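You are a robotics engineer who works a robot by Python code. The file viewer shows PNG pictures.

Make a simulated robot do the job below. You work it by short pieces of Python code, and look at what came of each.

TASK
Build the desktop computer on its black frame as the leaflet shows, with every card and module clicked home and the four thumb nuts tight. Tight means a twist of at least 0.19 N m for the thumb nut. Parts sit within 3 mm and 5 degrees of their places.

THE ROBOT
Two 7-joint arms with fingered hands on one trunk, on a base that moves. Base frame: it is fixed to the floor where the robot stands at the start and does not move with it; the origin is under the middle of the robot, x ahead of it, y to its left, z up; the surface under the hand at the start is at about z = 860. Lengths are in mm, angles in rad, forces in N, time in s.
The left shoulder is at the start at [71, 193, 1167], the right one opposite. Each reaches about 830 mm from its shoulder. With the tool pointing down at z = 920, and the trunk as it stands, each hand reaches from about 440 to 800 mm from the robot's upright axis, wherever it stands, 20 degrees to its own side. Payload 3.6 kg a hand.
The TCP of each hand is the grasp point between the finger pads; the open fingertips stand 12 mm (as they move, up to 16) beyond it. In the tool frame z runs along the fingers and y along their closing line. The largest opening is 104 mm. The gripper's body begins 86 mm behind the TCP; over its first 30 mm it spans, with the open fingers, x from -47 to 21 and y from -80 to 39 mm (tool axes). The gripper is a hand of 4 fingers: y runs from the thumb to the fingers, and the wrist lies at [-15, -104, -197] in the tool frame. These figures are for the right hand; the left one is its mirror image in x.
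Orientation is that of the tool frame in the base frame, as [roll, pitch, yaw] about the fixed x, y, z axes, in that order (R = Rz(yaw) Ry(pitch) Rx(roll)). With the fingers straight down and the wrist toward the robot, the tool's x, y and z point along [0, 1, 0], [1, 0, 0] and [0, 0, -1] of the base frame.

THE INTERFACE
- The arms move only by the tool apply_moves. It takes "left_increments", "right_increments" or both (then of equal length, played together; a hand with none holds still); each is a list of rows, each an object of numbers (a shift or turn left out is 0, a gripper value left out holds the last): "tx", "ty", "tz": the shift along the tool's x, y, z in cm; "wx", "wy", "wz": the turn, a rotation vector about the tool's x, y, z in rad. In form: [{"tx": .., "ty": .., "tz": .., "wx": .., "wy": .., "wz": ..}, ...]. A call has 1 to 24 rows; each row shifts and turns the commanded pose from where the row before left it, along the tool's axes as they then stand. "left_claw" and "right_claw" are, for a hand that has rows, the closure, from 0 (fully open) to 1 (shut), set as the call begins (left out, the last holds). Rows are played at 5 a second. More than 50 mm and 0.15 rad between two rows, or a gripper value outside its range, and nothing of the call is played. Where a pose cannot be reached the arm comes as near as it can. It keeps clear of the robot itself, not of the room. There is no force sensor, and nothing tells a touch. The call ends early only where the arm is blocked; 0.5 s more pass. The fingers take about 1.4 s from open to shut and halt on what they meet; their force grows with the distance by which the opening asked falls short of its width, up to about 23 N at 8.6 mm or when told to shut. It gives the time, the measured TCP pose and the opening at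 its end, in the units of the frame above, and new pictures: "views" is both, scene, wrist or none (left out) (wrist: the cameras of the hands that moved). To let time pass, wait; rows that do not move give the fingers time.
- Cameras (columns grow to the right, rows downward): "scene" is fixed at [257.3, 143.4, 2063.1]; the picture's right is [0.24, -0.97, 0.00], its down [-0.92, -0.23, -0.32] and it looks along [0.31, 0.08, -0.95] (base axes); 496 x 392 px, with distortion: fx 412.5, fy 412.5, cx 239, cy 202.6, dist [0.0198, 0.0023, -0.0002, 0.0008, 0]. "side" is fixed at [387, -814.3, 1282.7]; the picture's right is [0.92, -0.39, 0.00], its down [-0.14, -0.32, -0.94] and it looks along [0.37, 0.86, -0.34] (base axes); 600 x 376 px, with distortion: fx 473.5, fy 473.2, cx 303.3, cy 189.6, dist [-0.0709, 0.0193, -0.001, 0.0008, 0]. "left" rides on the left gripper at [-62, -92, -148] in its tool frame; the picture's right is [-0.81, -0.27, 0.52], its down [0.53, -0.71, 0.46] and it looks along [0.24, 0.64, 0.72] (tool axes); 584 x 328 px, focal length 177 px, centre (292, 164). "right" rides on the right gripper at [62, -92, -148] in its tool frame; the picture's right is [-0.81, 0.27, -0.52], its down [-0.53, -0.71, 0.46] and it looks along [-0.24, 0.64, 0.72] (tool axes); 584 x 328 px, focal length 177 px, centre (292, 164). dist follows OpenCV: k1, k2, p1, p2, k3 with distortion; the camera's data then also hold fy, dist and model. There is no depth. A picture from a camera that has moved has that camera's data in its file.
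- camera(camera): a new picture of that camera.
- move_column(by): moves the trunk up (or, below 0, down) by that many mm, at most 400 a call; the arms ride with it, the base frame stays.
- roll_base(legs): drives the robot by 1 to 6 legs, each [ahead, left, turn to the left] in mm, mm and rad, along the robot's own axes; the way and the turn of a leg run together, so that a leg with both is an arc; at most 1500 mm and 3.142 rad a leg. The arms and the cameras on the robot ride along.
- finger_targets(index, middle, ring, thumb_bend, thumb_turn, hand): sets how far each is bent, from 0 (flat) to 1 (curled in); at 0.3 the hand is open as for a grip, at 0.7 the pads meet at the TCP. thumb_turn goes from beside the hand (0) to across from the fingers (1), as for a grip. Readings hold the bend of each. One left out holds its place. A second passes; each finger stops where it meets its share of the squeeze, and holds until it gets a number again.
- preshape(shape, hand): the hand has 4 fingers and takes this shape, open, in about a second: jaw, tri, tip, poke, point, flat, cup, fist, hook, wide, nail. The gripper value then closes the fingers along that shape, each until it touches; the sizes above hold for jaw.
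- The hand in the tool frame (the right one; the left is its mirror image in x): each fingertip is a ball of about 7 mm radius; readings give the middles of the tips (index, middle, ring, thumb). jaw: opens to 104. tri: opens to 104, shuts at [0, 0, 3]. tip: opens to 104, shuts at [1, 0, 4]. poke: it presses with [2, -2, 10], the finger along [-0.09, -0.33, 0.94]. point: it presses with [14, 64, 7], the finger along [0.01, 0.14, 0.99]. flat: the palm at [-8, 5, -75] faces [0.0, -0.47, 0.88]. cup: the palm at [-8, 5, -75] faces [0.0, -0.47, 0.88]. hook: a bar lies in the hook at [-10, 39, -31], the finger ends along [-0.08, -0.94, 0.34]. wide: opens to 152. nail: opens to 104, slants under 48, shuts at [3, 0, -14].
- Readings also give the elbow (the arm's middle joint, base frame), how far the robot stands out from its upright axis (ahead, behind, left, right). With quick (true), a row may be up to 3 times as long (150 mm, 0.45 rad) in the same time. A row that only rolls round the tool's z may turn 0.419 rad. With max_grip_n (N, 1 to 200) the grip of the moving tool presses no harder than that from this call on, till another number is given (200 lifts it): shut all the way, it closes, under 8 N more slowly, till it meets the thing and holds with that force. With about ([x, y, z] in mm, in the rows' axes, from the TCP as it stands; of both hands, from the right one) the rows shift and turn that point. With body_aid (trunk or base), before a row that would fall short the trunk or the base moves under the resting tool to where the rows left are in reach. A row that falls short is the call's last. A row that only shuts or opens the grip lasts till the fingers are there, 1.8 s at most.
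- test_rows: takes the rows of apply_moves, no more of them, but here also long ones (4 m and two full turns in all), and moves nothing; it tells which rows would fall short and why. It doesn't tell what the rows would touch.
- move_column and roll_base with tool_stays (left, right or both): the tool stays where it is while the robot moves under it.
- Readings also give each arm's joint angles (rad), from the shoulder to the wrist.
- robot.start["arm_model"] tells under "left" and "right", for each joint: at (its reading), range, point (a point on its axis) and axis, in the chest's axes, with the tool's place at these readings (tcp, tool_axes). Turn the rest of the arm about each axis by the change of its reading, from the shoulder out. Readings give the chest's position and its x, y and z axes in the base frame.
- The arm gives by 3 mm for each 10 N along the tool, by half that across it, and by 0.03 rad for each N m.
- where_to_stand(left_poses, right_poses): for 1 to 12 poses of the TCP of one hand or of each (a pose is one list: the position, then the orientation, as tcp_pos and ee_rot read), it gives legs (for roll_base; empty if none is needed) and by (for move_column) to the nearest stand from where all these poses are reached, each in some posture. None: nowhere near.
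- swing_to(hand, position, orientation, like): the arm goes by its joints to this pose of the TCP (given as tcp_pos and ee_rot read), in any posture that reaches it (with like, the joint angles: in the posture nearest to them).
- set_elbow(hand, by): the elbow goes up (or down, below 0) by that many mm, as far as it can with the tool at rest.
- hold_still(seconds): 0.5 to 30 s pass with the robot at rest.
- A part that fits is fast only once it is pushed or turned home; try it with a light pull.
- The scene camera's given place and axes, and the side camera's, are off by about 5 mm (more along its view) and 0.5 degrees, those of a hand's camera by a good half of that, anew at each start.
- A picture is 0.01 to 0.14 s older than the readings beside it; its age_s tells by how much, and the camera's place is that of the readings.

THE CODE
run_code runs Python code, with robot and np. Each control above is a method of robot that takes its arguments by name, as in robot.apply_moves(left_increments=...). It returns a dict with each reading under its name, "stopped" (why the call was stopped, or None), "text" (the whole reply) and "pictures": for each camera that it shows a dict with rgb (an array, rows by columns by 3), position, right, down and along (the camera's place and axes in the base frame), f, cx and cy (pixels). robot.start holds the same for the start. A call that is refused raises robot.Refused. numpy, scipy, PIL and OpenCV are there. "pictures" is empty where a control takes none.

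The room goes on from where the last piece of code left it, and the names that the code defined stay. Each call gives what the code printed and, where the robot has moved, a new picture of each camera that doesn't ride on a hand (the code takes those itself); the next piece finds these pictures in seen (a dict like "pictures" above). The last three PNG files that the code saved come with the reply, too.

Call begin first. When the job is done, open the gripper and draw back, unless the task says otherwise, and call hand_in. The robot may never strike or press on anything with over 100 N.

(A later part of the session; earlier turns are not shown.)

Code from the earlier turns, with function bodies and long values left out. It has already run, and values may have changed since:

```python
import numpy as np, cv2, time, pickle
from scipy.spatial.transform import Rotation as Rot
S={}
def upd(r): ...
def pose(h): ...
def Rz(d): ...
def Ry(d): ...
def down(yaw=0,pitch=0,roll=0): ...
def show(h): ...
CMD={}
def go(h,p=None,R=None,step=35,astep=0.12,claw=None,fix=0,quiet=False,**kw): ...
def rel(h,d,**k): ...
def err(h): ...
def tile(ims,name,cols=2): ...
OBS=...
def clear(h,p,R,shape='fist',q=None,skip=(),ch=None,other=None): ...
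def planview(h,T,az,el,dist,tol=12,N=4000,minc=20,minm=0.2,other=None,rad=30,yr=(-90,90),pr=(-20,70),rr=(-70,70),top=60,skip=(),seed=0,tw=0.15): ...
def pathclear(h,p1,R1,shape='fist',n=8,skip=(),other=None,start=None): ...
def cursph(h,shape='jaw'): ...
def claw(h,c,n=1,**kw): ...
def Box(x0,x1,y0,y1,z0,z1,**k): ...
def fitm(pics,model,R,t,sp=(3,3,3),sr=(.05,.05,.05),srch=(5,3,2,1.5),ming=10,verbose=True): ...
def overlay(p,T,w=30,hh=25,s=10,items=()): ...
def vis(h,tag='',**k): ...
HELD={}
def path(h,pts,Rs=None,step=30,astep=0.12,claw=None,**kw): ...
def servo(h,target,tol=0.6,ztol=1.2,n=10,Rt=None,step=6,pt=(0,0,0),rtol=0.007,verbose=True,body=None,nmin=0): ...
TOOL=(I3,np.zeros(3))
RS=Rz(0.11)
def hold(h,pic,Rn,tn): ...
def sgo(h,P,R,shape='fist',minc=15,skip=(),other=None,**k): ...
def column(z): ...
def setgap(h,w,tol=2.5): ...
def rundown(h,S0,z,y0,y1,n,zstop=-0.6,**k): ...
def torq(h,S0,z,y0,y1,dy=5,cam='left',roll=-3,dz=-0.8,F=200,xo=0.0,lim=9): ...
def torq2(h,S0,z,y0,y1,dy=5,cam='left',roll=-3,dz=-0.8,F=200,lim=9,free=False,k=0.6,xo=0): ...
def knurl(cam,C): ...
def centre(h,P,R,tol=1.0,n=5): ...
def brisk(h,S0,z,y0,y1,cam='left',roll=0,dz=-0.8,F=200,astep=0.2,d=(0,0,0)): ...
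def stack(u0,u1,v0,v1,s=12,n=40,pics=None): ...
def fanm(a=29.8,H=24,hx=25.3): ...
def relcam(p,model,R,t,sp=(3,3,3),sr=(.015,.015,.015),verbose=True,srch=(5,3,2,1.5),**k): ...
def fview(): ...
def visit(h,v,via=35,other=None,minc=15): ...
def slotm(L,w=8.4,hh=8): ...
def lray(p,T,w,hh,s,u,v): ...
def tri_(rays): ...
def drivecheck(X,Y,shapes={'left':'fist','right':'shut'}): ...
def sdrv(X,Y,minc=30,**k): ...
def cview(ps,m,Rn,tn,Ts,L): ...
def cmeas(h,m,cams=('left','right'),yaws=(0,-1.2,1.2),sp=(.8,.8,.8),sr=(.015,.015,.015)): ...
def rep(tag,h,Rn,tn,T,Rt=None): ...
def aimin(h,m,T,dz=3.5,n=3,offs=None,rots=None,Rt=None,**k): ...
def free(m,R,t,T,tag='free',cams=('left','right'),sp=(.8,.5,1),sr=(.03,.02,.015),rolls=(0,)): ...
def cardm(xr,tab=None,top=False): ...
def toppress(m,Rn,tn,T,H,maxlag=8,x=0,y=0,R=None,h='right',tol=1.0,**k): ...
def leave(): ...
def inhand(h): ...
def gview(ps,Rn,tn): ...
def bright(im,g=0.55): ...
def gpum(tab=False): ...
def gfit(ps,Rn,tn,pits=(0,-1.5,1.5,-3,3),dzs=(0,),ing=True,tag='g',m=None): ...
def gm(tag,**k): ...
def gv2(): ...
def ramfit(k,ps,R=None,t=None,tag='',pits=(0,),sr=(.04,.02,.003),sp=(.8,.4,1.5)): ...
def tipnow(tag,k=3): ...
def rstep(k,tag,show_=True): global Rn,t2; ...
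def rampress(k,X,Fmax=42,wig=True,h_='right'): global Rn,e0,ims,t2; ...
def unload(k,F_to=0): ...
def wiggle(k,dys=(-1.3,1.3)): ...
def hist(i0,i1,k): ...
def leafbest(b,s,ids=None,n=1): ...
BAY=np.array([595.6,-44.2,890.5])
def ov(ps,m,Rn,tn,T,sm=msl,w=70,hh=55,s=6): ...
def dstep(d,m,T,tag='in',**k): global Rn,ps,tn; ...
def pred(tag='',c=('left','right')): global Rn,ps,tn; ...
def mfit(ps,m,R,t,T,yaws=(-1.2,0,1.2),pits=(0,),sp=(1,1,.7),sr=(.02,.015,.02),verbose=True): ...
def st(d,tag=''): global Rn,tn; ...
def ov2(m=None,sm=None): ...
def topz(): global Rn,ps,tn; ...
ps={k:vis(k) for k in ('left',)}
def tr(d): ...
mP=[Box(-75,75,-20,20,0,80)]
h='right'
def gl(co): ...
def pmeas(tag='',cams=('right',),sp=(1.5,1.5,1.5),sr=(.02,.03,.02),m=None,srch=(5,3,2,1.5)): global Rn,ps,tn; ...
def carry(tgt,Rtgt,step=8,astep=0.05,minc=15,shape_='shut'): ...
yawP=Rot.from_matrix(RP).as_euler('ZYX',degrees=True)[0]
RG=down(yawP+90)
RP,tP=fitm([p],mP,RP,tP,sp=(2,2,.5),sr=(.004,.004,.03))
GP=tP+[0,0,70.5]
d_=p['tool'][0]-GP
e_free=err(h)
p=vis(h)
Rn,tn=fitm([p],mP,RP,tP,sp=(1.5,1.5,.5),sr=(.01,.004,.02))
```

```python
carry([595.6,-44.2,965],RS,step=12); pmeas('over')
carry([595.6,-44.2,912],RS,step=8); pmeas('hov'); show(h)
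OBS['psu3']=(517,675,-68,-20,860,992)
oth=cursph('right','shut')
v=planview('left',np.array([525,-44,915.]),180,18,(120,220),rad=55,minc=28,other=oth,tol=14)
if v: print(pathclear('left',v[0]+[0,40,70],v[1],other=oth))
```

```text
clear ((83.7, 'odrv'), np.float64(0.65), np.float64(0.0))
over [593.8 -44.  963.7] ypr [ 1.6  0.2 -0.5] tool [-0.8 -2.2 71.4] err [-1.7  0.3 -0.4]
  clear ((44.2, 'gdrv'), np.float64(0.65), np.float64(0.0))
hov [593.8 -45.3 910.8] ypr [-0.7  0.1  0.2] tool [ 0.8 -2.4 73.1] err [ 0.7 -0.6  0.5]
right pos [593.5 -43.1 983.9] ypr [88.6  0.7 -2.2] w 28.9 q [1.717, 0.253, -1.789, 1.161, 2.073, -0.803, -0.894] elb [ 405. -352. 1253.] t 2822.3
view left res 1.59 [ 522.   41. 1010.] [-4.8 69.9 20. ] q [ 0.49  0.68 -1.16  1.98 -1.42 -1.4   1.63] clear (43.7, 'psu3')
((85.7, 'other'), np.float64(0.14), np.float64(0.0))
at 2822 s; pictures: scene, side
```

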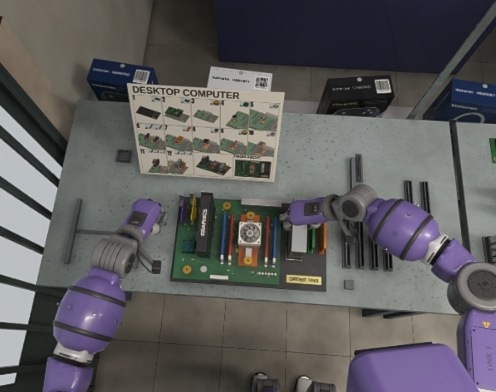

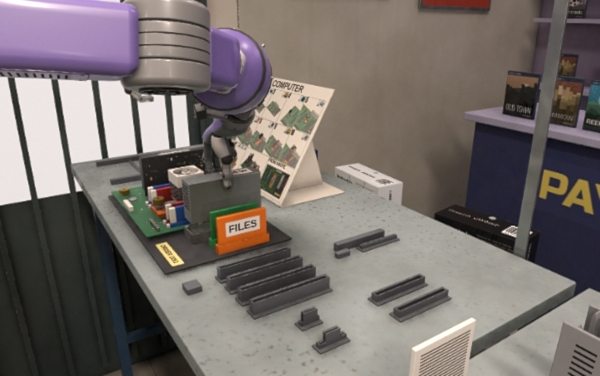

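```python
VP=(v[0]+[-8,5,0],v[1])
sgo('left',VP[0]+[8,40,70],VP[1],minc=25,other=oth)
sgo('left',VP[0],VP[1],minc=25,other=oth)
pmeas('both',cams=('left','right'))
print(ps['left']['n'],ps['right']['n'],ps['left']['position'])
mbay=[Box(-79,79,-24,24,-20.5,0)]
def ov3():
    tile([overlay(ps['left'],BAY+[-75,0,30],55,70,6,[(mP,Rn,tn),(mbay,RS,BAY)]),overlay(ps['right'],BAY+[0,0,35],115,105,4,[(mP,Rn,tn),(mbay,RS,BAY)])],'a.png',2)
ov3()
```

```text
both [594.  -45.2 910.8] ypr [-1.  -0.3  0.3] tool [ 0.7 -2.2 73.6] err [ 0.8 -0.8  1. ]
22 29 [360.47953902 -50.19839727 963.46863628]
at 2826 s; pictures: scene, side, a.png
```

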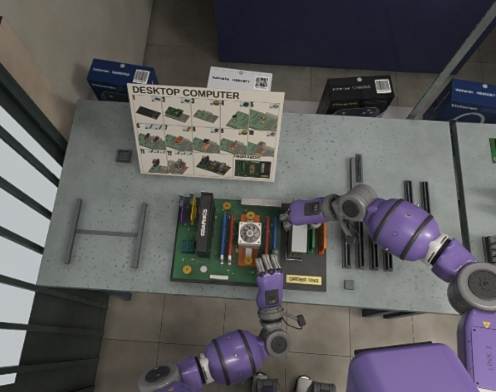

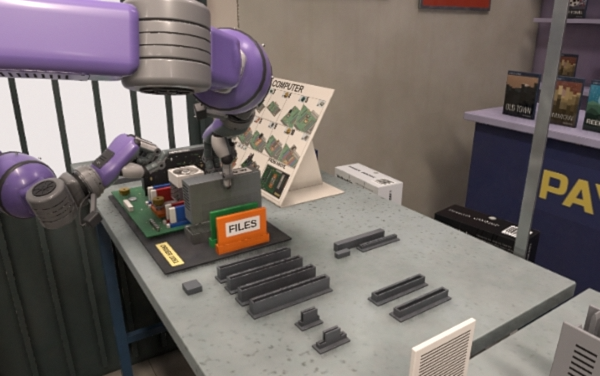

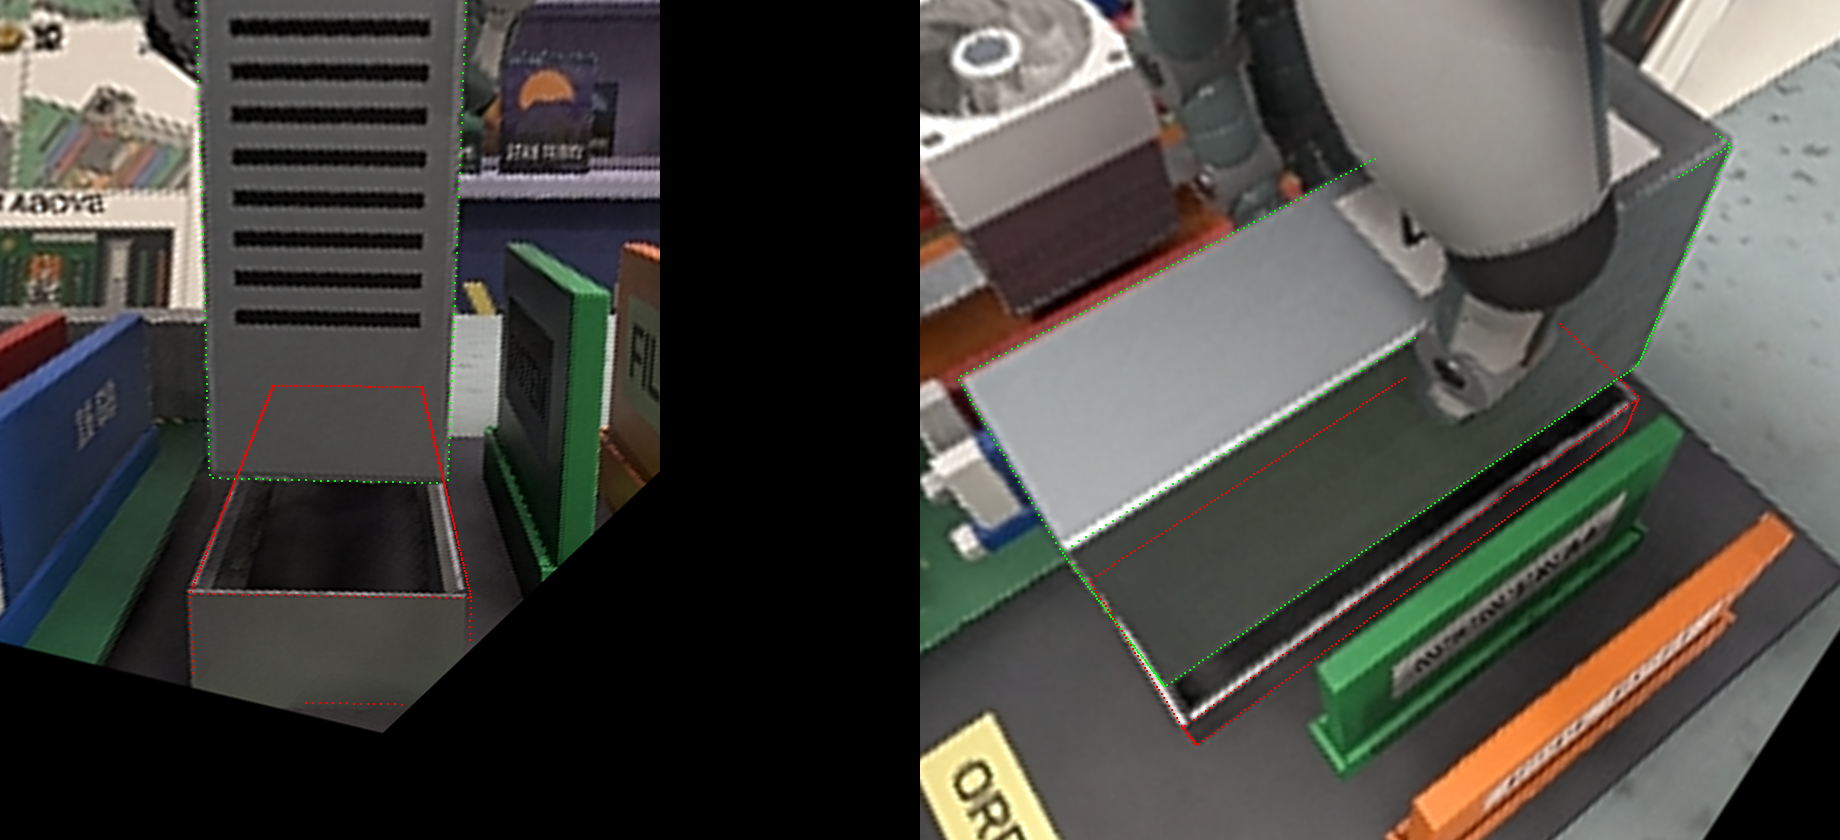

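```python
BT=BAY+[0,0.3,0]
def prep(tag=''):
    pmeas(' ',cams=('left','right'),sp=(1,1,1),sr=(.015,.015,.015),srch=(3,2,1.5))
    rv_=Rot.from_matrix(Rn@RS.T).as_rotvec(degrees=True); b_=tn-BT
    print(tag,'>>',b_.round(1),'rot',rv_.round(1),'front',round(b_[2]+75*np.radians(rv_[1]),1),'rear',round(b_[2]-75*np.radians(rv_[1]),1)); return b_,rv_,err(h)[2]
RtP=Ry(1.7)@RS; offs=[];rots=[]
for i,dz_ in enumerate((12,8,6,6)):
    prep(); a_=HELD[h][1]
    offs.append(tn-CMD[h][0]-CMD[h][1]@a_); rots.append(Rot.from_matrix(CMD[h][1].T@Rn))
    Rc=RtP@Rot.concatenate(rots[-3:]).mean().as_matrix().T; pc=BT+[-1,0,0]-np.mean(offs[-3:],0)-Rc@a_
    path(h,[pc+[0,0,dz_+2],pc+[0,0,dz_]],[Rc,Rc],step=4)
prep(); ov3()
```

```text
[594.1 -45.2 910.8] ypr [-1.  -0.4  0.3] tool [ 0.6 -2.1 73.6] err [ 0.8 -0.8  1. ]
 >> [-1.5 -1.3 20.3] rot [ 0.3 -0.4 -1.1] front 19.8 rear 20.8
  [593.9 -42.5 902.8] ypr [ 0.3  1.5 -0.4] tool [-0.4 -2.6 73.2] err [-1.3  1.2  0.6]
 >> [-1.7  1.4 12.3] rot [-0.4  1.5  0.2] front 14.3 rear 10.4
  [594.6 -44.  899.9] ypr [ 0.1  1.5 -0.4] tool [ 1.9 -2.  73.1] err [1.1 0.2 1.2]
 >> [-1.  -0.1  9.4] rot [-0.4  1.5  0. ] front 11.3 rear 7.5
  [594.5 -43.8 895.6] ypr [0.2 1.7 0.1] tool [ 0.1 -3.6 73.6] err [-0.5  0.7  0.2]
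 >> [-1.1  0.1  5.1] rot [0.1 1.7 0.1] front 7.3 rear 2.8
  [594.6 -43.1 896.3] ypr [0.2 1.7 0. ] tool [ 1.4 -2.1 72. ] err [-0.3  0.5 -0. ]
 >> [-1.   0.8  5.8] rot [0.  1.7 0.1] front 8.0 rear 3.7
at 2830 s; pictures: scene, side, a.png
```

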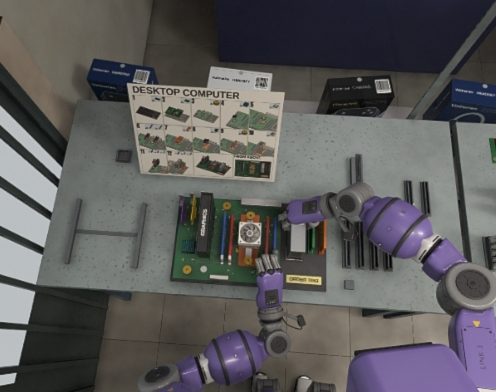

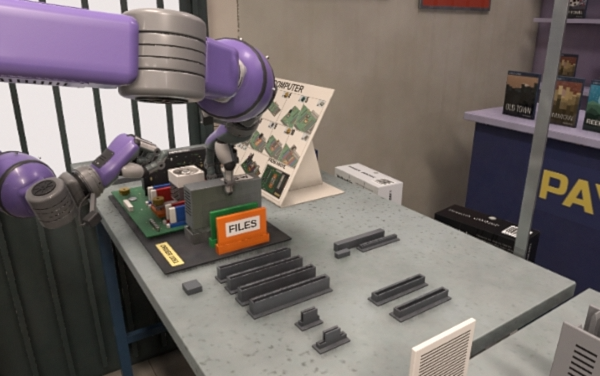

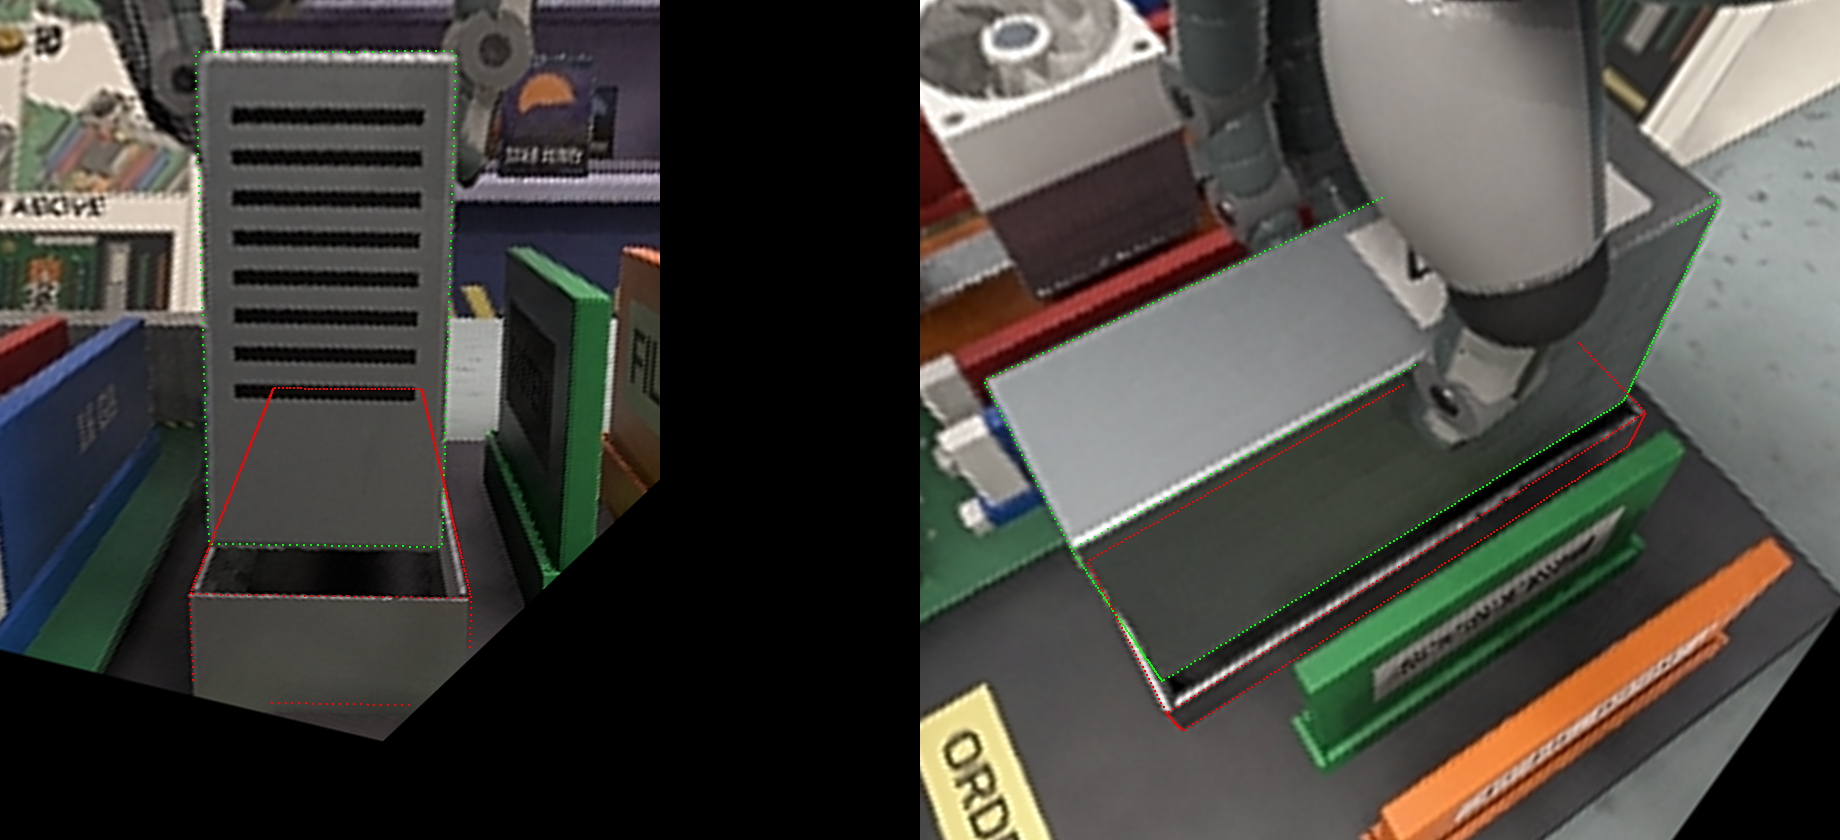

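```python
def pst(d,tag=''):
    global mPc
    rel(h,d,step=2.5,quiet=True); P_,R_=CMD[h]
    cut=max(0,891.5-(tn[2]+d[2]))
    pmeas(' ',cams=('left','right'),sp=(1,1,1.5),sr=(.015,.015,.015),srch=(3,2,1.5),m=[Box(-75,75,-20,20,cut+(2 if cut>0 else 0),80)])
    rv_=Rot.from_matrix(Rn@RS.T).as_rotvec(degrees=True); b_=tn-BT
    print(tag,'>>',b_.round(1),'rot',rv_.round(1),'front',round(b_[2]+75*np.radians(rv_[1]),1),'rear',round(b_[2]-75*np.radians(rv_[1]),1)); return b_,rv_,err(h)[2]
b_,rv_,e=pst([0,-0.5,-4.5],'a'); b_,rv_,e=pst([0,np.clip(-b_[1]*.6,-1,1),-3.8],'b')
if e<2.8: b_,rv_,e=pst([1.3,np.clip(-b_[1]*.6,-1,1),-1.2],'c')
for i in range(8):
    if e>2.8 or abs(rv_).max()>3.2: break
    b_,rv_,e=pst([0,0,-2.8],'d')
ov3()
```

```text
[594.5 -44.3 891.8] ypr [0.3 1.5 0.2] tool [ 0.5 -2.  73.9] err [-0.2 -0.8  0.5]
a >> [-1.1 -0.4  1.3] rot [0.2 1.5 0.1] front 3.2 rear -0.6
  [594.7 -44.2 888.2] ypr [0.3 1.4 0.1] tool [ 1.  -1.7 72.5] err [ 0.2 -0.7  0.8]
b >> [-0.9 -0.3 -2.3] rot [0.1 1.4 0.1] front -0.4 rear -4.1
  [595.9 -44.2 887.2] ypr [0.2 1.7 0.1] tool [ 1.4 -2.4 72.3] err [ 0.1 -0.6  0.3]
c >> [ 0.3 -0.3 -3.3] rot [0.1 1.7 0.1] front -1.0 rear -5.6
  [596.1 -44.1 884.4] ypr [ 0.2  1.6 -0.1] tool [ 2.8 -1.  72.2] err [ 0.3 -1.7 -0.1]
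d >> [ 0.5 -0.2 -6.1] rot [-0.1  1.6  0.1] front -4.0 rear -8.2
  [595.6 -43.3 880.8] ypr [0.2 2.1 0.2] tool [ 1.3 -3.1 72.4] err [ 0.4  1.  -0.6]
d >> [-0.   0.6 -9.7] rot [0.2 2.1 0.1] front -6.9 rear -12.4
  [595.8 -43.6 878.6] ypr [0.1 2.3 0.1] tool [ 2.4 -2.4 73.2] err [0.5 0.9 1.5]
d >> [  0.2   0.3 -11.9] rot [ 0.1  2.3 -0. ] front -8.9 rear -14.8
  [595.6 -45.3 874.2] ypr [-0.2  2.2 -0.9] tool [ 3.4 -2.2 72.1] err [ 0.8 -1.2 -1.3]
d >> [  0.   -1.4 -16.3] rot [-0.9  2.2 -0.3] front -13.5 rear -19.2
  [595.  -43.8 873.2] ypr [-0.1  2.5 -0.1] tool [ 3.1 -2.8 70. ] err [ 0.5  0.5 -0.9]
d >> [ -0.6   0.1 -17.3] rot [-0.1  2.5 -0.2] front -14.0 rear -20.5
  [593.7 -43.7 871.6] ypr [-0.1  3.4  0.2] tool [ 3.1 -1.8 71.2] err [-0.4 -0.3  0.2]
d >> [ -1.9   0.2 -18.9] rot [ 0.2  3.4 -0.2] front -14.5 rear -23.3
at 2836 s; pictures: scene, side, a.png
```

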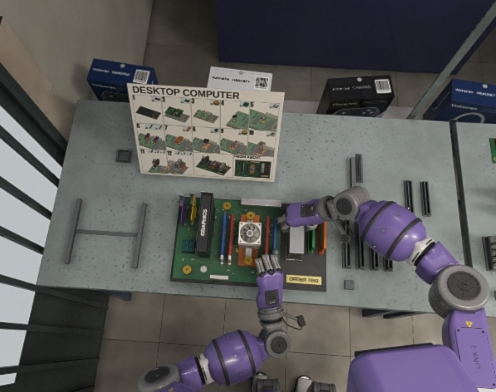

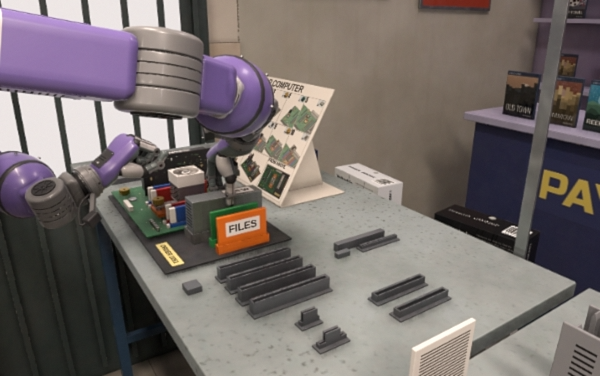

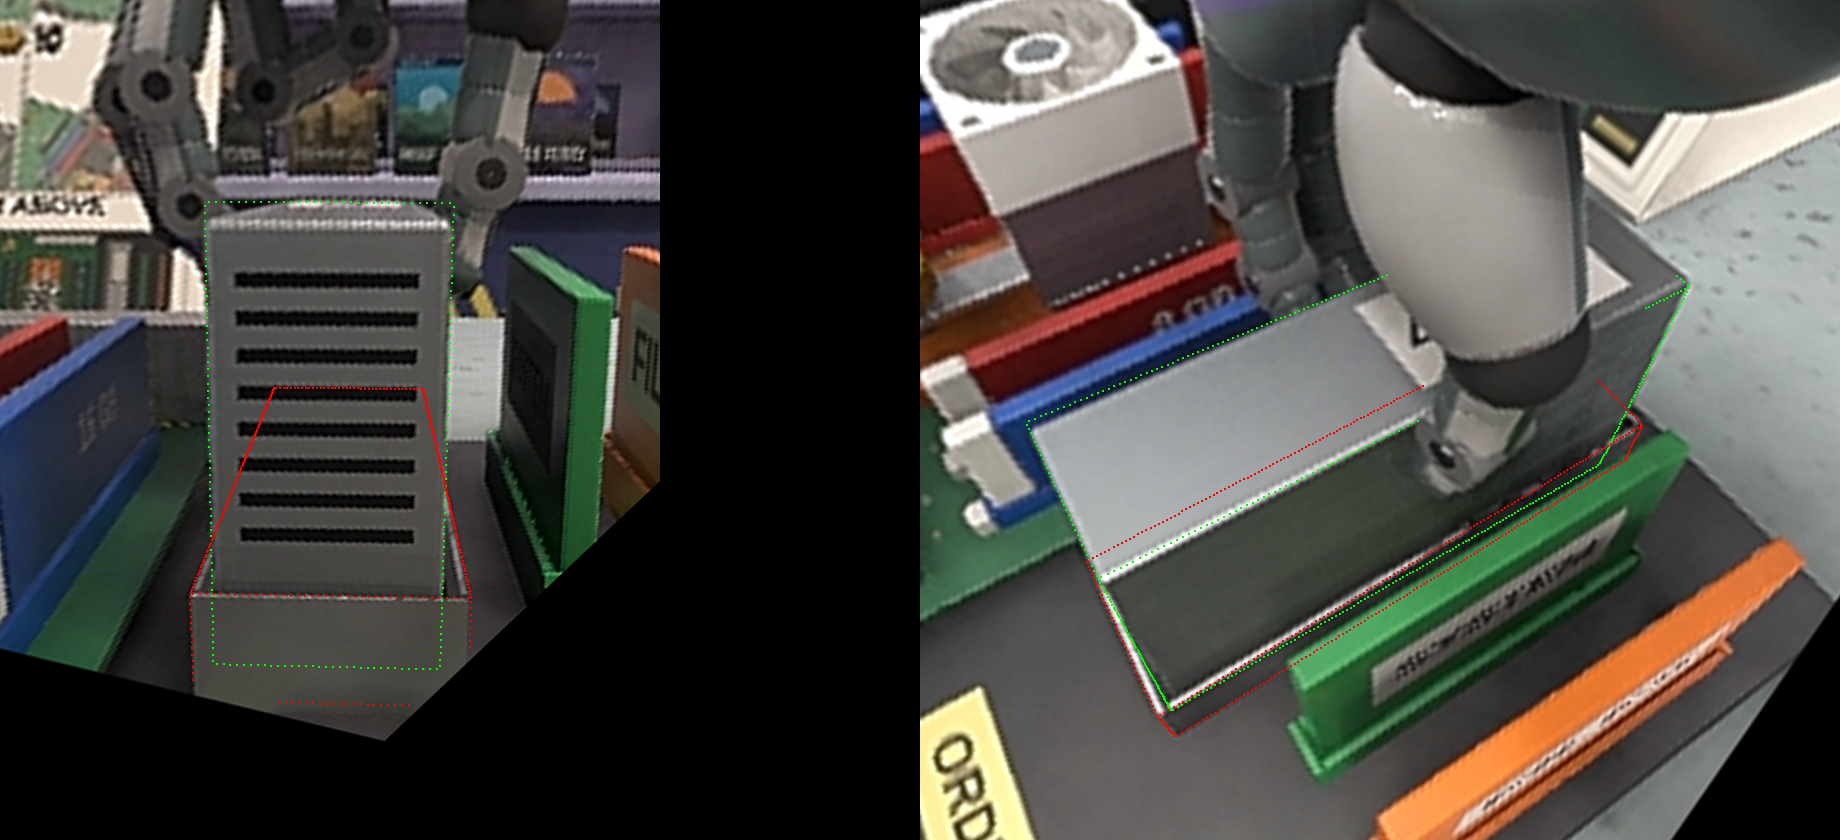

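```python
mPu=[Box(-75,75,-20,20,23,80)]
def pfit(tag='',pits=(0,1.2)):
    global ps,Rn,tn
    ps={k:vis(k) for k in ('left','right')}; out=[]
    for pp in pits:
        R_,t_=fitm(list(ps.values()),mPu,Ry(pp)@RS,BT+[0,0,-20.3+75*np.radians(pp)],sp=(.6,.6,1),sr=(.01,.008,.005),srch=(2,1.5,1.2),verbose=False)
        rv_=Rot.from_matrix(R_@RS.T).as_rotvec(degrees=True); b_=t_-BT; out.append((R_,t_))
        print(tag,pp,b_.round(1),rv_.round(1),'front',round(b_[2]+75*np.radians(rv_[1]),1),'rear',round(b_[2]-75*np.radians(rv_[1]),1),end=' | ')
    Rn,tn=out[0]; print('tcp',(ps[h]['tool'][0]-BT).round(1),'err',err(h)[:3]); return err(h)[2]
e=pfit('0')
path(h,[CMD[h][0]+[-1.2,0,-2]],[Ry(-1.2)@CMD[h][1]],step=2); e=pfit('1')
for i in range(3):
    if e>3.5: break
    rel(h,[0,0,-2],step=2,quiet=True); e=pfit('2')
ov3()
```

```text
0 0 [  0.3   0.  -19.4] [-0.3  0.9 -0.1] front -18.2 rear -20.6 | 0 1.2 [  0.3   0.3 -19.1] [ 0.   1.4 -0.1] front -17.3 rear -20.9 | tcp [ 1.5  1.3 52.3] err [-0.4 -0.3  0.2]
1 0 [  0.6   0.3 -21.1] [-0.2  0.  -0. ] front -21.1 rear -21.1 | 1 1.2 [ -0.9   0.6 -18.9] [ 0.8  1.5 -0.1] front -16.9 rear -20.9 | tcp [-0.9  2.4 51.3] err [-0.9 -0.4  1.3]
2 0 [  0.6   0.1 -21. ] [-0.3  0.   0. ] front -21.0 rear -21.1 | 2 1.2 [ -0.7   0.6 -19. ] [ 0.8  1.4 -0. ] front -17.2 rear -20.8 | tcp [-0.9  2.6 51. ] err [-1.  -0.4  3. ]
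2 0 [  0.4   0.8 -20.8] [ 0.3  0.2 -0.2] front -20.6 rear -21.0 | 2 1.2 [ -0.6   0.8 -19.4] [ 0.8  1.2 -0.1] front -17.8 rear -21.0 | tcp [-0.1  2.6 50.3] err [-1.3  1.   4. ]
at 2838 s; pictures: scene, side, a.png
```

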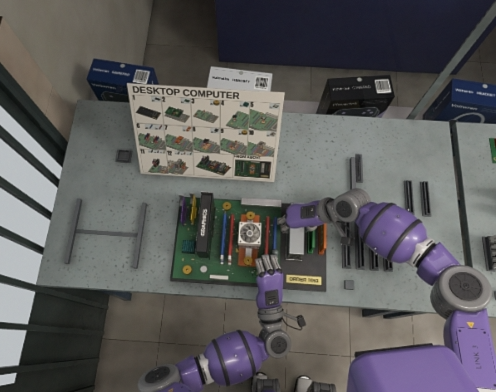

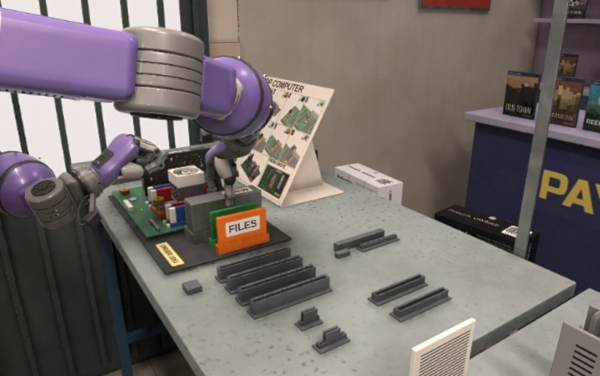

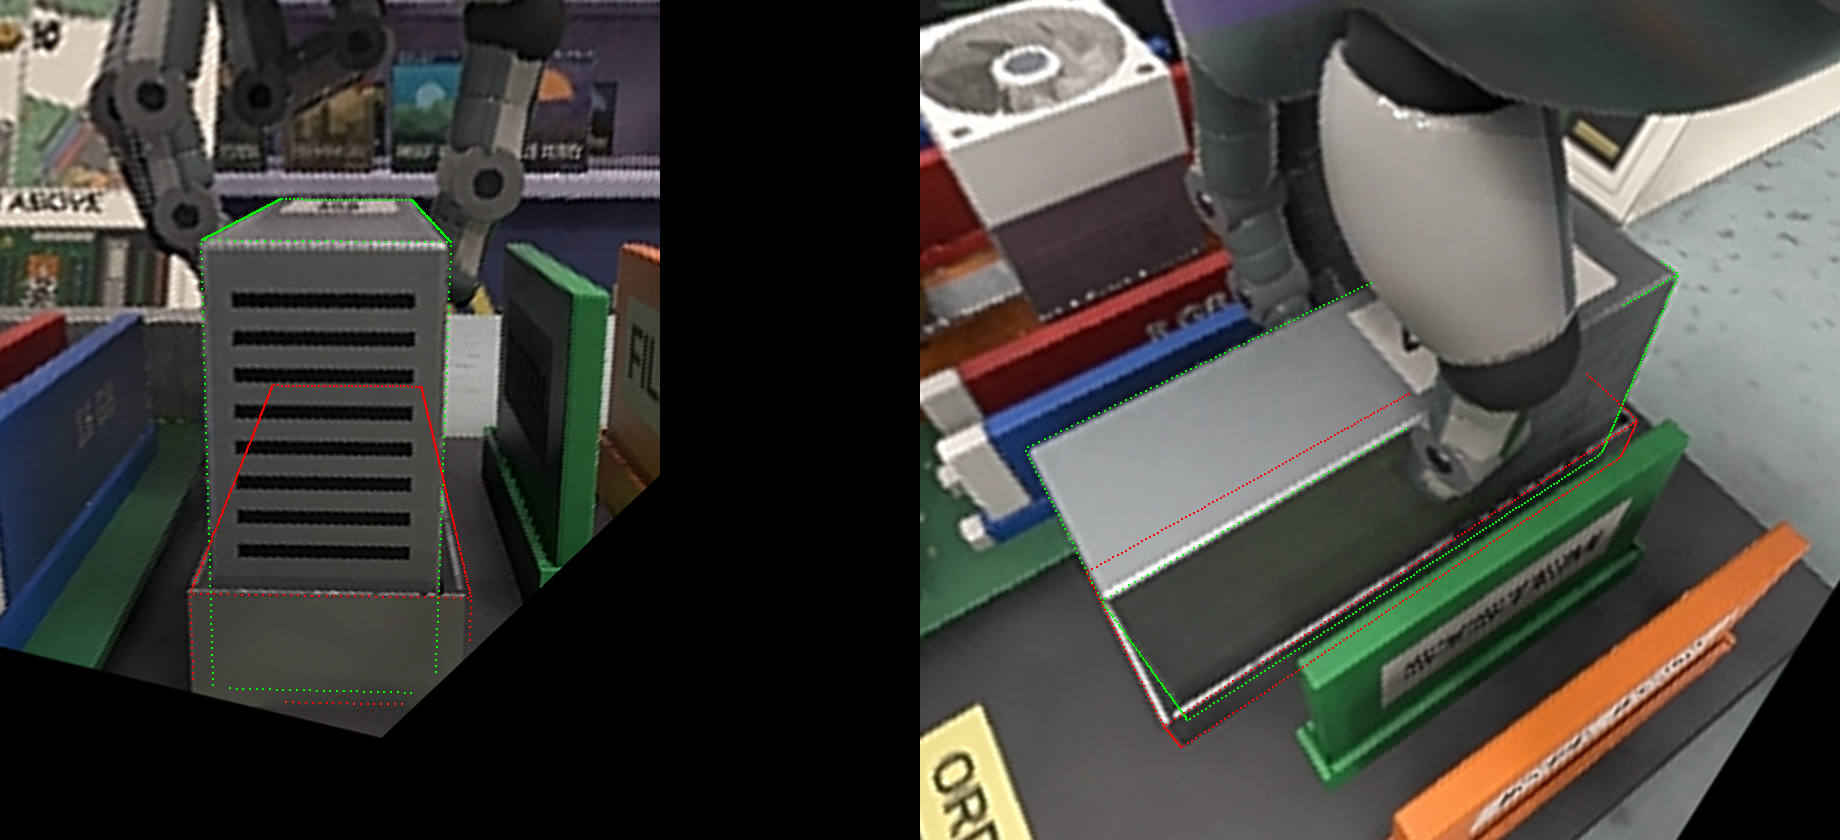

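```python
for i in range(4):
    if e>8.3: break
    rel(h,[0,-0.7,-2],step=2,quiet=True); e=pfit('push',pits=(0,))
upd(robot.hold_still(seconds=0.6)); print(S['right_fingertips'])
rel(h,[0,0.25*e,e],step=3,quiet=True); e=pfit('rest',pits=(0,))
for i in range(5):
    rel(h,[0,0.3,1.5],step=2,quiet=True); e=pfit('pull',pits=(0,))
    if e<-3.0 or tn[2]-BT[2]>-19.3: break
ov3()
```

```text
push 0 [  0.5   0.7 -21.1] [ 0.1 -0.1 -0.2] front -21.2 rear -20.9 | tcp [-0.1  2.6 50.3] err [-1.3  1.7  6. ]
push 0 [  0.5   0.6 -21. ] [ 0.2 -0.1 -0.3] front -21.2 rear -20.8 | tcp [-0.3  2.3 49.2] err [-1.3  2.1  7.7]
push 0 [  0.4   0.7 -20.8] [ 0.3  0.1 -0.2] front -20.6 rear -21.0 | tcp [-0.2  2.5 48.9] err [-1.3  2.8  9.6]
[[8.4, 22.3, 3.1], [-7.9, 22.3, 4.3], [-24.6, -4.4, -65.8], [0.5, -26.7, 2.8]]
rest 0 [  0.5   0.7 -20.6] [ 0.2  0.1 -0.1] front -20.4 rear -20.8 | tcp [-0.6  1.2 52.2] err [-0.2  0.2  2.3]
pull 0 [  0.4   0.4 -20.3] [ 0.3  0.1 -0.2] front -20.1 rear -20.5 | tcp [ 0.4  1.3 49.4] err [-0.3 -0.4 -0.9]
pull 0 [ -0.    0.1 -18.5] [ 0.1  0.9 -0.3] front -17.4 rear -19.6 | tcp [ 2.4  0.9 53.9] err [ 0.9 -1.5  1.8]
at 2842 s; pictures: scene, side, a.png
```

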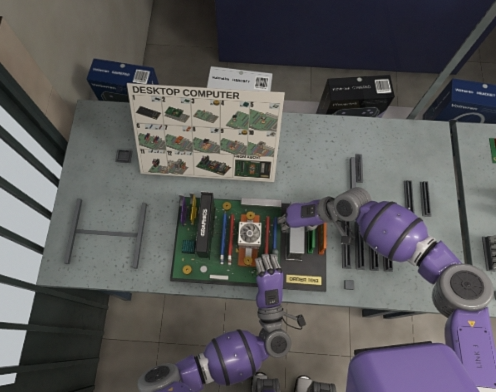

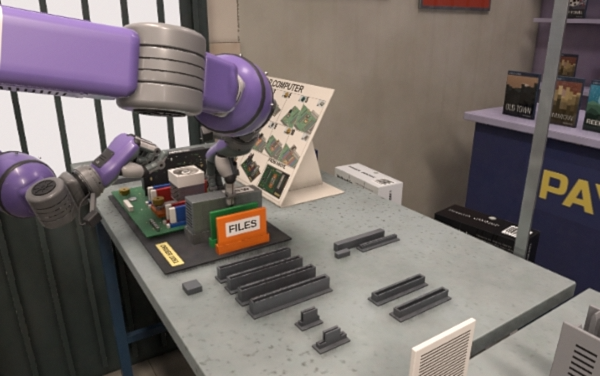

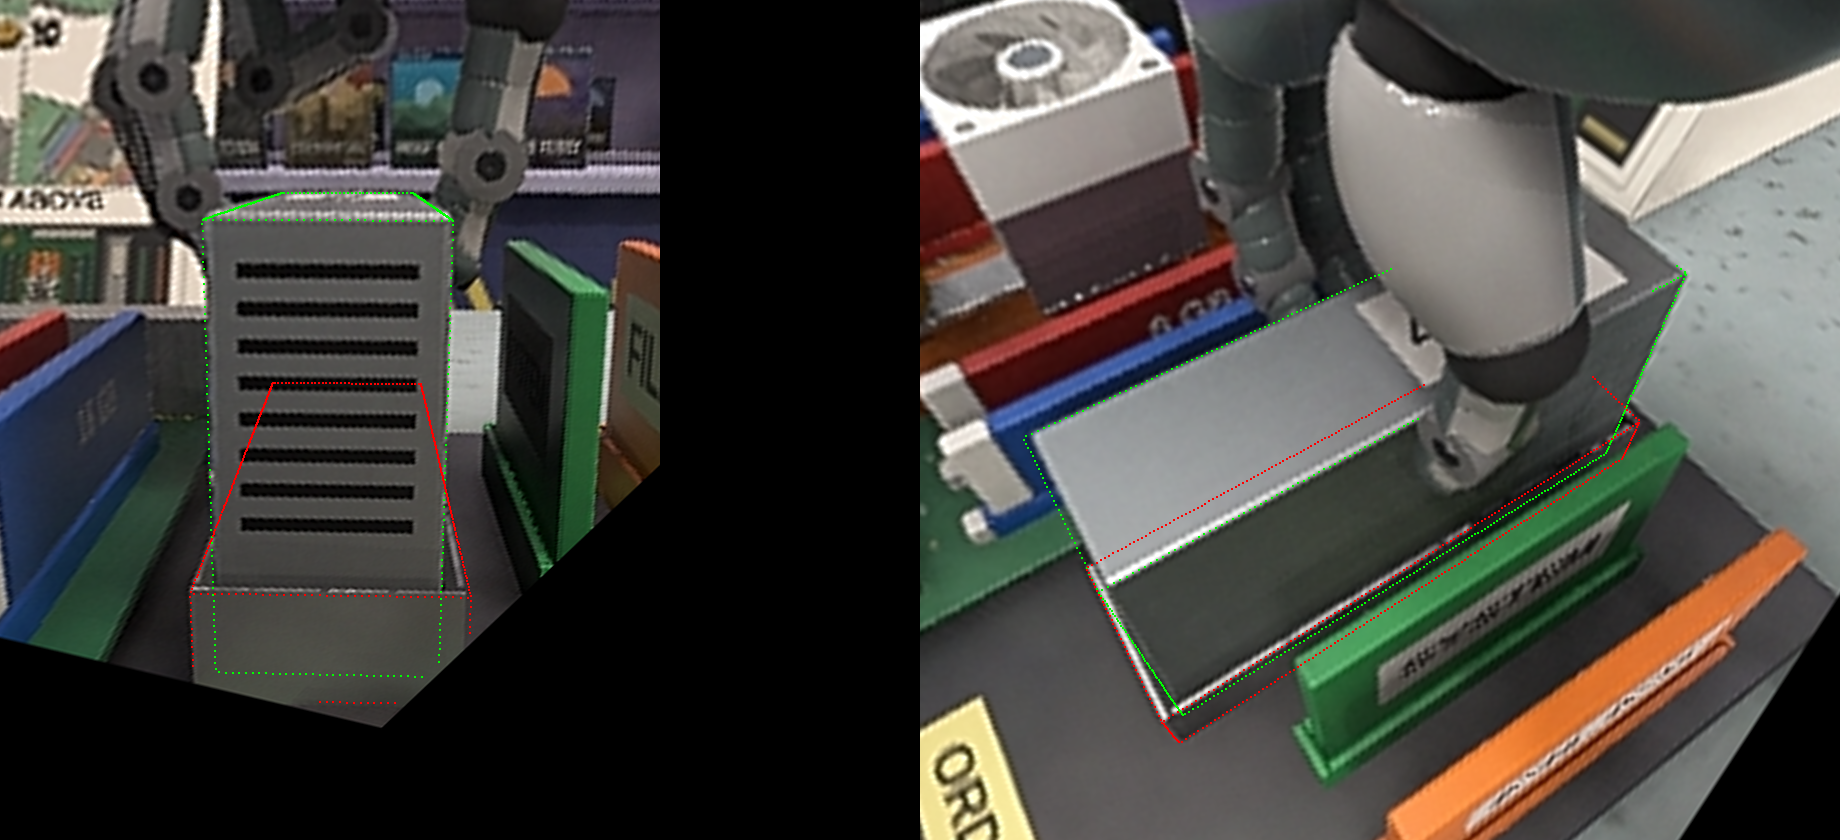

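```python
rel(h,[-1.0,-0.3,-3.5],step=2,quiet=True); e=pfit('back',pits=(0,))
for i in range(9):
    if e>12.3: break
    rel(h,[0,-0.65-np.clip((tn[1]-BT[1]-0.1)*.5,-.4,.4),-2],step=2,quiet=True); e=pfit('push',pits=(0,))
    if ps[h]['tool'][0][2]-BT[2]<45.5: print('slip'); break
upd(robot.hold_still(seconds=1.0)); e=pfit('hold',pits=(0,)); print(S['right_fingertips'])
rel(h,[0,0.27*(e-.5),e-.5],step=3,quiet=True); e=pfit('rest',pits=(0,))
for i in range(5):
    rel(h,[0,0.3,1.3],step=2,quiet=True); e=pfit('pull',pits=(0,))
    if e<-3.0 or tn[2]-BT[2]>-19.5: break
ov3()
```

```text
back 0 [  0.5   0.5 -20.9] [ 0.1 -0.2 -0.1] front -21.2 rear -20.7 | tcp [ 0.3  1.7 48.6] err [-0.3 -0.6  1.3]
push 0 [  0.4   0.7 -20.7] [ 0.3  0.2 -0.1] front -20.5 rear -20.9 | tcp [ 0.3  1.6 48.4] err [-0.3  0.1  3.1]
push 0 [  0.5   0.3 -20.9] [ 0.1  0.1 -0.1] front -20.8 rear -21.0 | tcp [ 1.   1.9 50. ] err [0.7 0.9 5.3]
push 0 [  0.6   0.4 -21. ] [ 0.2  0.1 -0.1] front -20.8 rear -21.1 | tcp [ 0.8  1.9 49.9] err [0.6 1.6 7.2]
push 0 [  0.5   0.4 -20.9] [ 0.   0.1 -0. ] front -20.8 rear -21.0 | tcp [ 0.2  1.5 50. ] err [0.5 2.2 8.9]
push 0 [  0.6   0.  -20.7] [-0.   0.1  0.1] front -20.6 rear -20.9 | tcp [-0.   0.6 50.1] err [ 0.4  2.2 10.8]
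push 0 [  0.1  -0.  -20.6] [-0.2  0.   0.1] front -20.6 rear -20.7 | tcp [-0.3 -0.7 48.9] err [ 0.4  2.9 12.5]
hold 0 [  0.1  -0.1 -20.6] [-0.3  0.1  0.1] front -20.5 rear -20.7 | tcp [-0.3 -0.8 48.9] err [ 0.4  2.9 12.5]
[[10.1, 22.9, 4.1], [-8.6, 22.8, 4.8], [-24.6, -4.4, -65.8], [-1.0, -25.7, 3.2]]
rest 0 [  0.4   0.3 -20.6] [ 0.   0.1 -0.1] front -20.5 rear -20.8 | tcp [-0.5  0.2 49.6] err [-0.4 -0.1  0.9]
pull 0 [  0.4   0.3 -20.6] [ 0.1  0.1 -0.1] front -20.5 rear -20.7 | tcp [-0.6  0.4 49.8] err [-0.4 -0.4 -0.2]
pull 0 [  0.3   0.5 -20.5] [-0.3  0.1 -0.1] front -20.3 rear -20.6 | tcp [-1.   1.9 52.2] err [-0.2  0.5 -0.4]
pull 0 [  0.3   0.4 -19.9] [-0.9 -0.3 -0.1] front -20.2 rear -19.5 | tcp [-3.1  2.1 51.9] err [-1.5  0.6 -0.3]
pull 0 [  0.1   0.2 -18.7] [-1.1  0.1 -0.1] front -18.5 rear -18.9 | tcp [ 0.1  1.3 54.2] err [-0.6  0.4  0.2]
at 2851 s; pictures: scene, side, a.png
```

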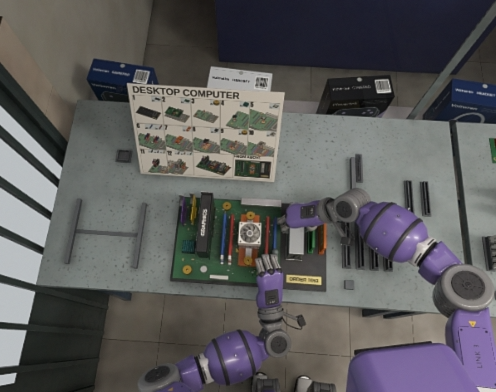

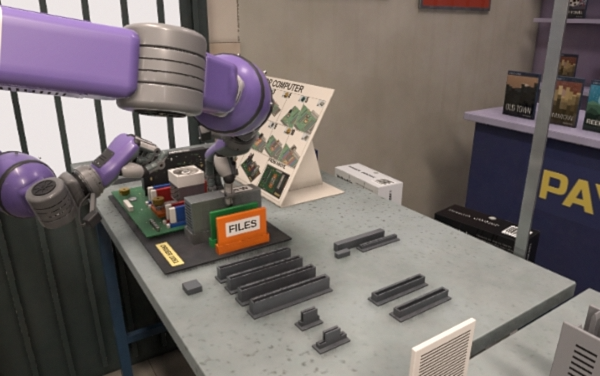

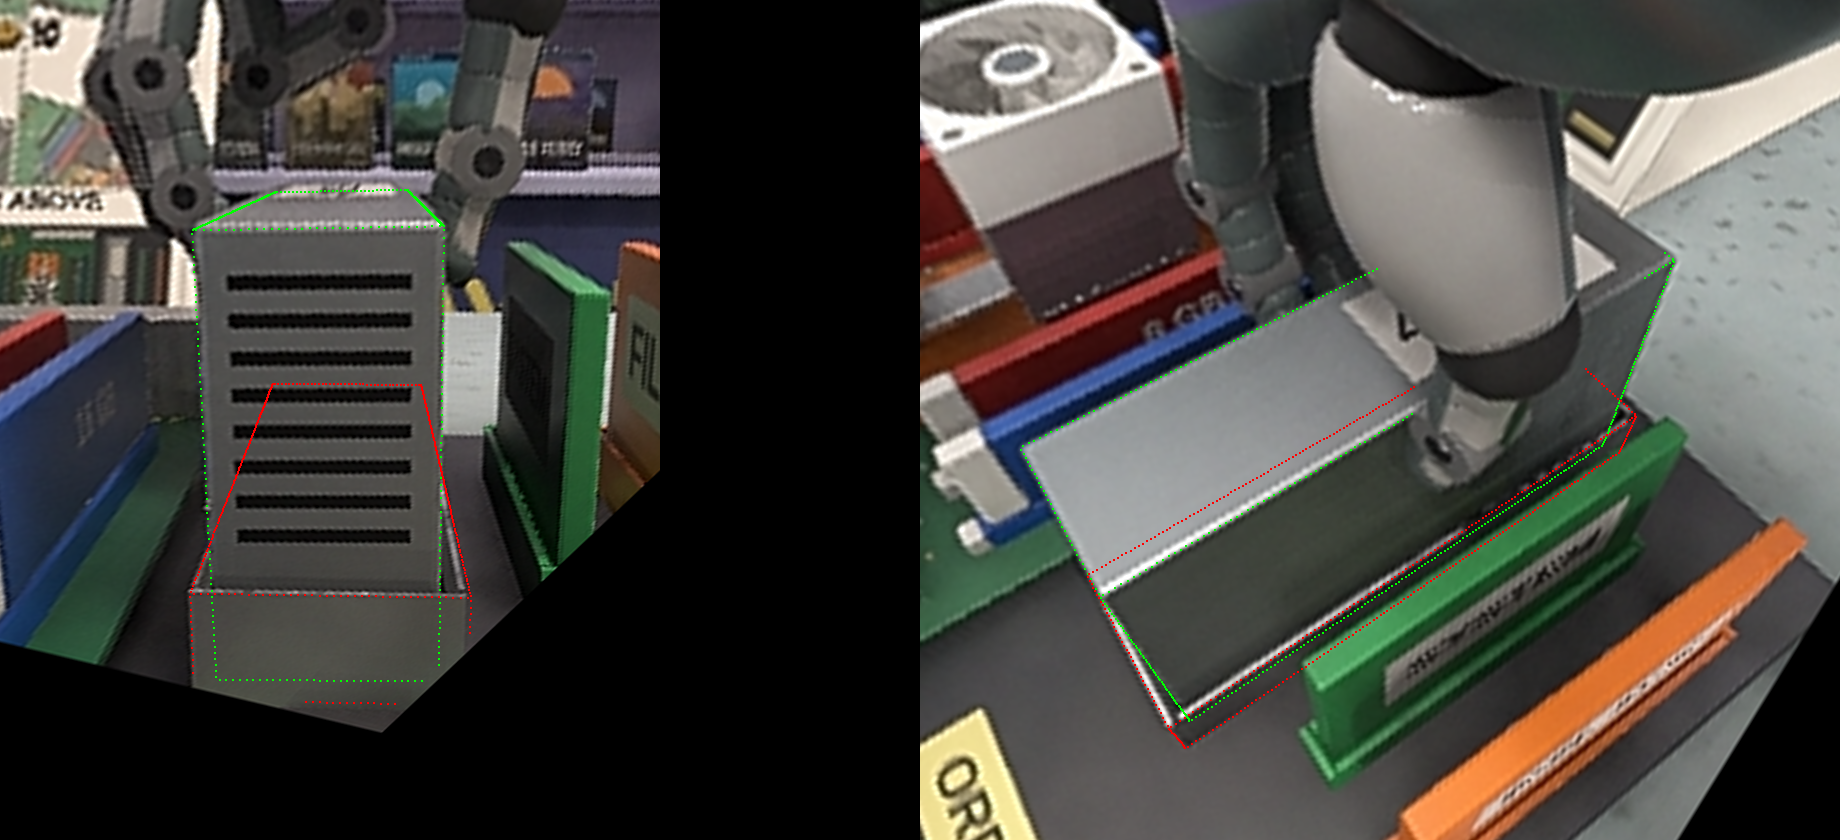

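```python
rel(h,[0.2,-1.3,-3.5],step=2,quiet=True); e=pfit('back',pits=(0,))
if e<0.8: rel(h,[0,0,-1.2],step=2,quiet=True); e=pfit('back',pits=(0,))
claw(h,1,max_grip_n=6); upd(robot.hold_still(seconds=0.5))
setgap(h,49,tol=4); print(S['right_fingertips'])
e=pfit('open',pits=(0,))
ov3()
```

```text
back 0 [  0.4  -0.  -20.6] [-0.   0.1 -0.1] front -20.5 rear -20.8 | tcp [ 0.6 -0.2 49.3] err [ 0.5 -0.2  0.1]
back 0 [  0.3  -0.2 -20.7] [-0.1  0.1 -0.1] front -20.5 rear -20.8 | tcp [ 0.6 -0.3 49.3] err [ 0.6 -0.2  1.2]
gap 52.1 48.5; [[9.1, 32.4, 3.5], [-8.5, 31.9, 3.8], [-25.9, -7.3, -56.0], [0.2, -33.7, 3.6]]
open 0 [  0.4  -0.1 -21. ] [ 0.3  0.1 -0.2] front -20.9 rear -21.1 | tcp [ 0.7  0.8 49.4] err [-0.4 -0.3 -0. ]
at 2856 s; pictures: scene, side, a.png
```

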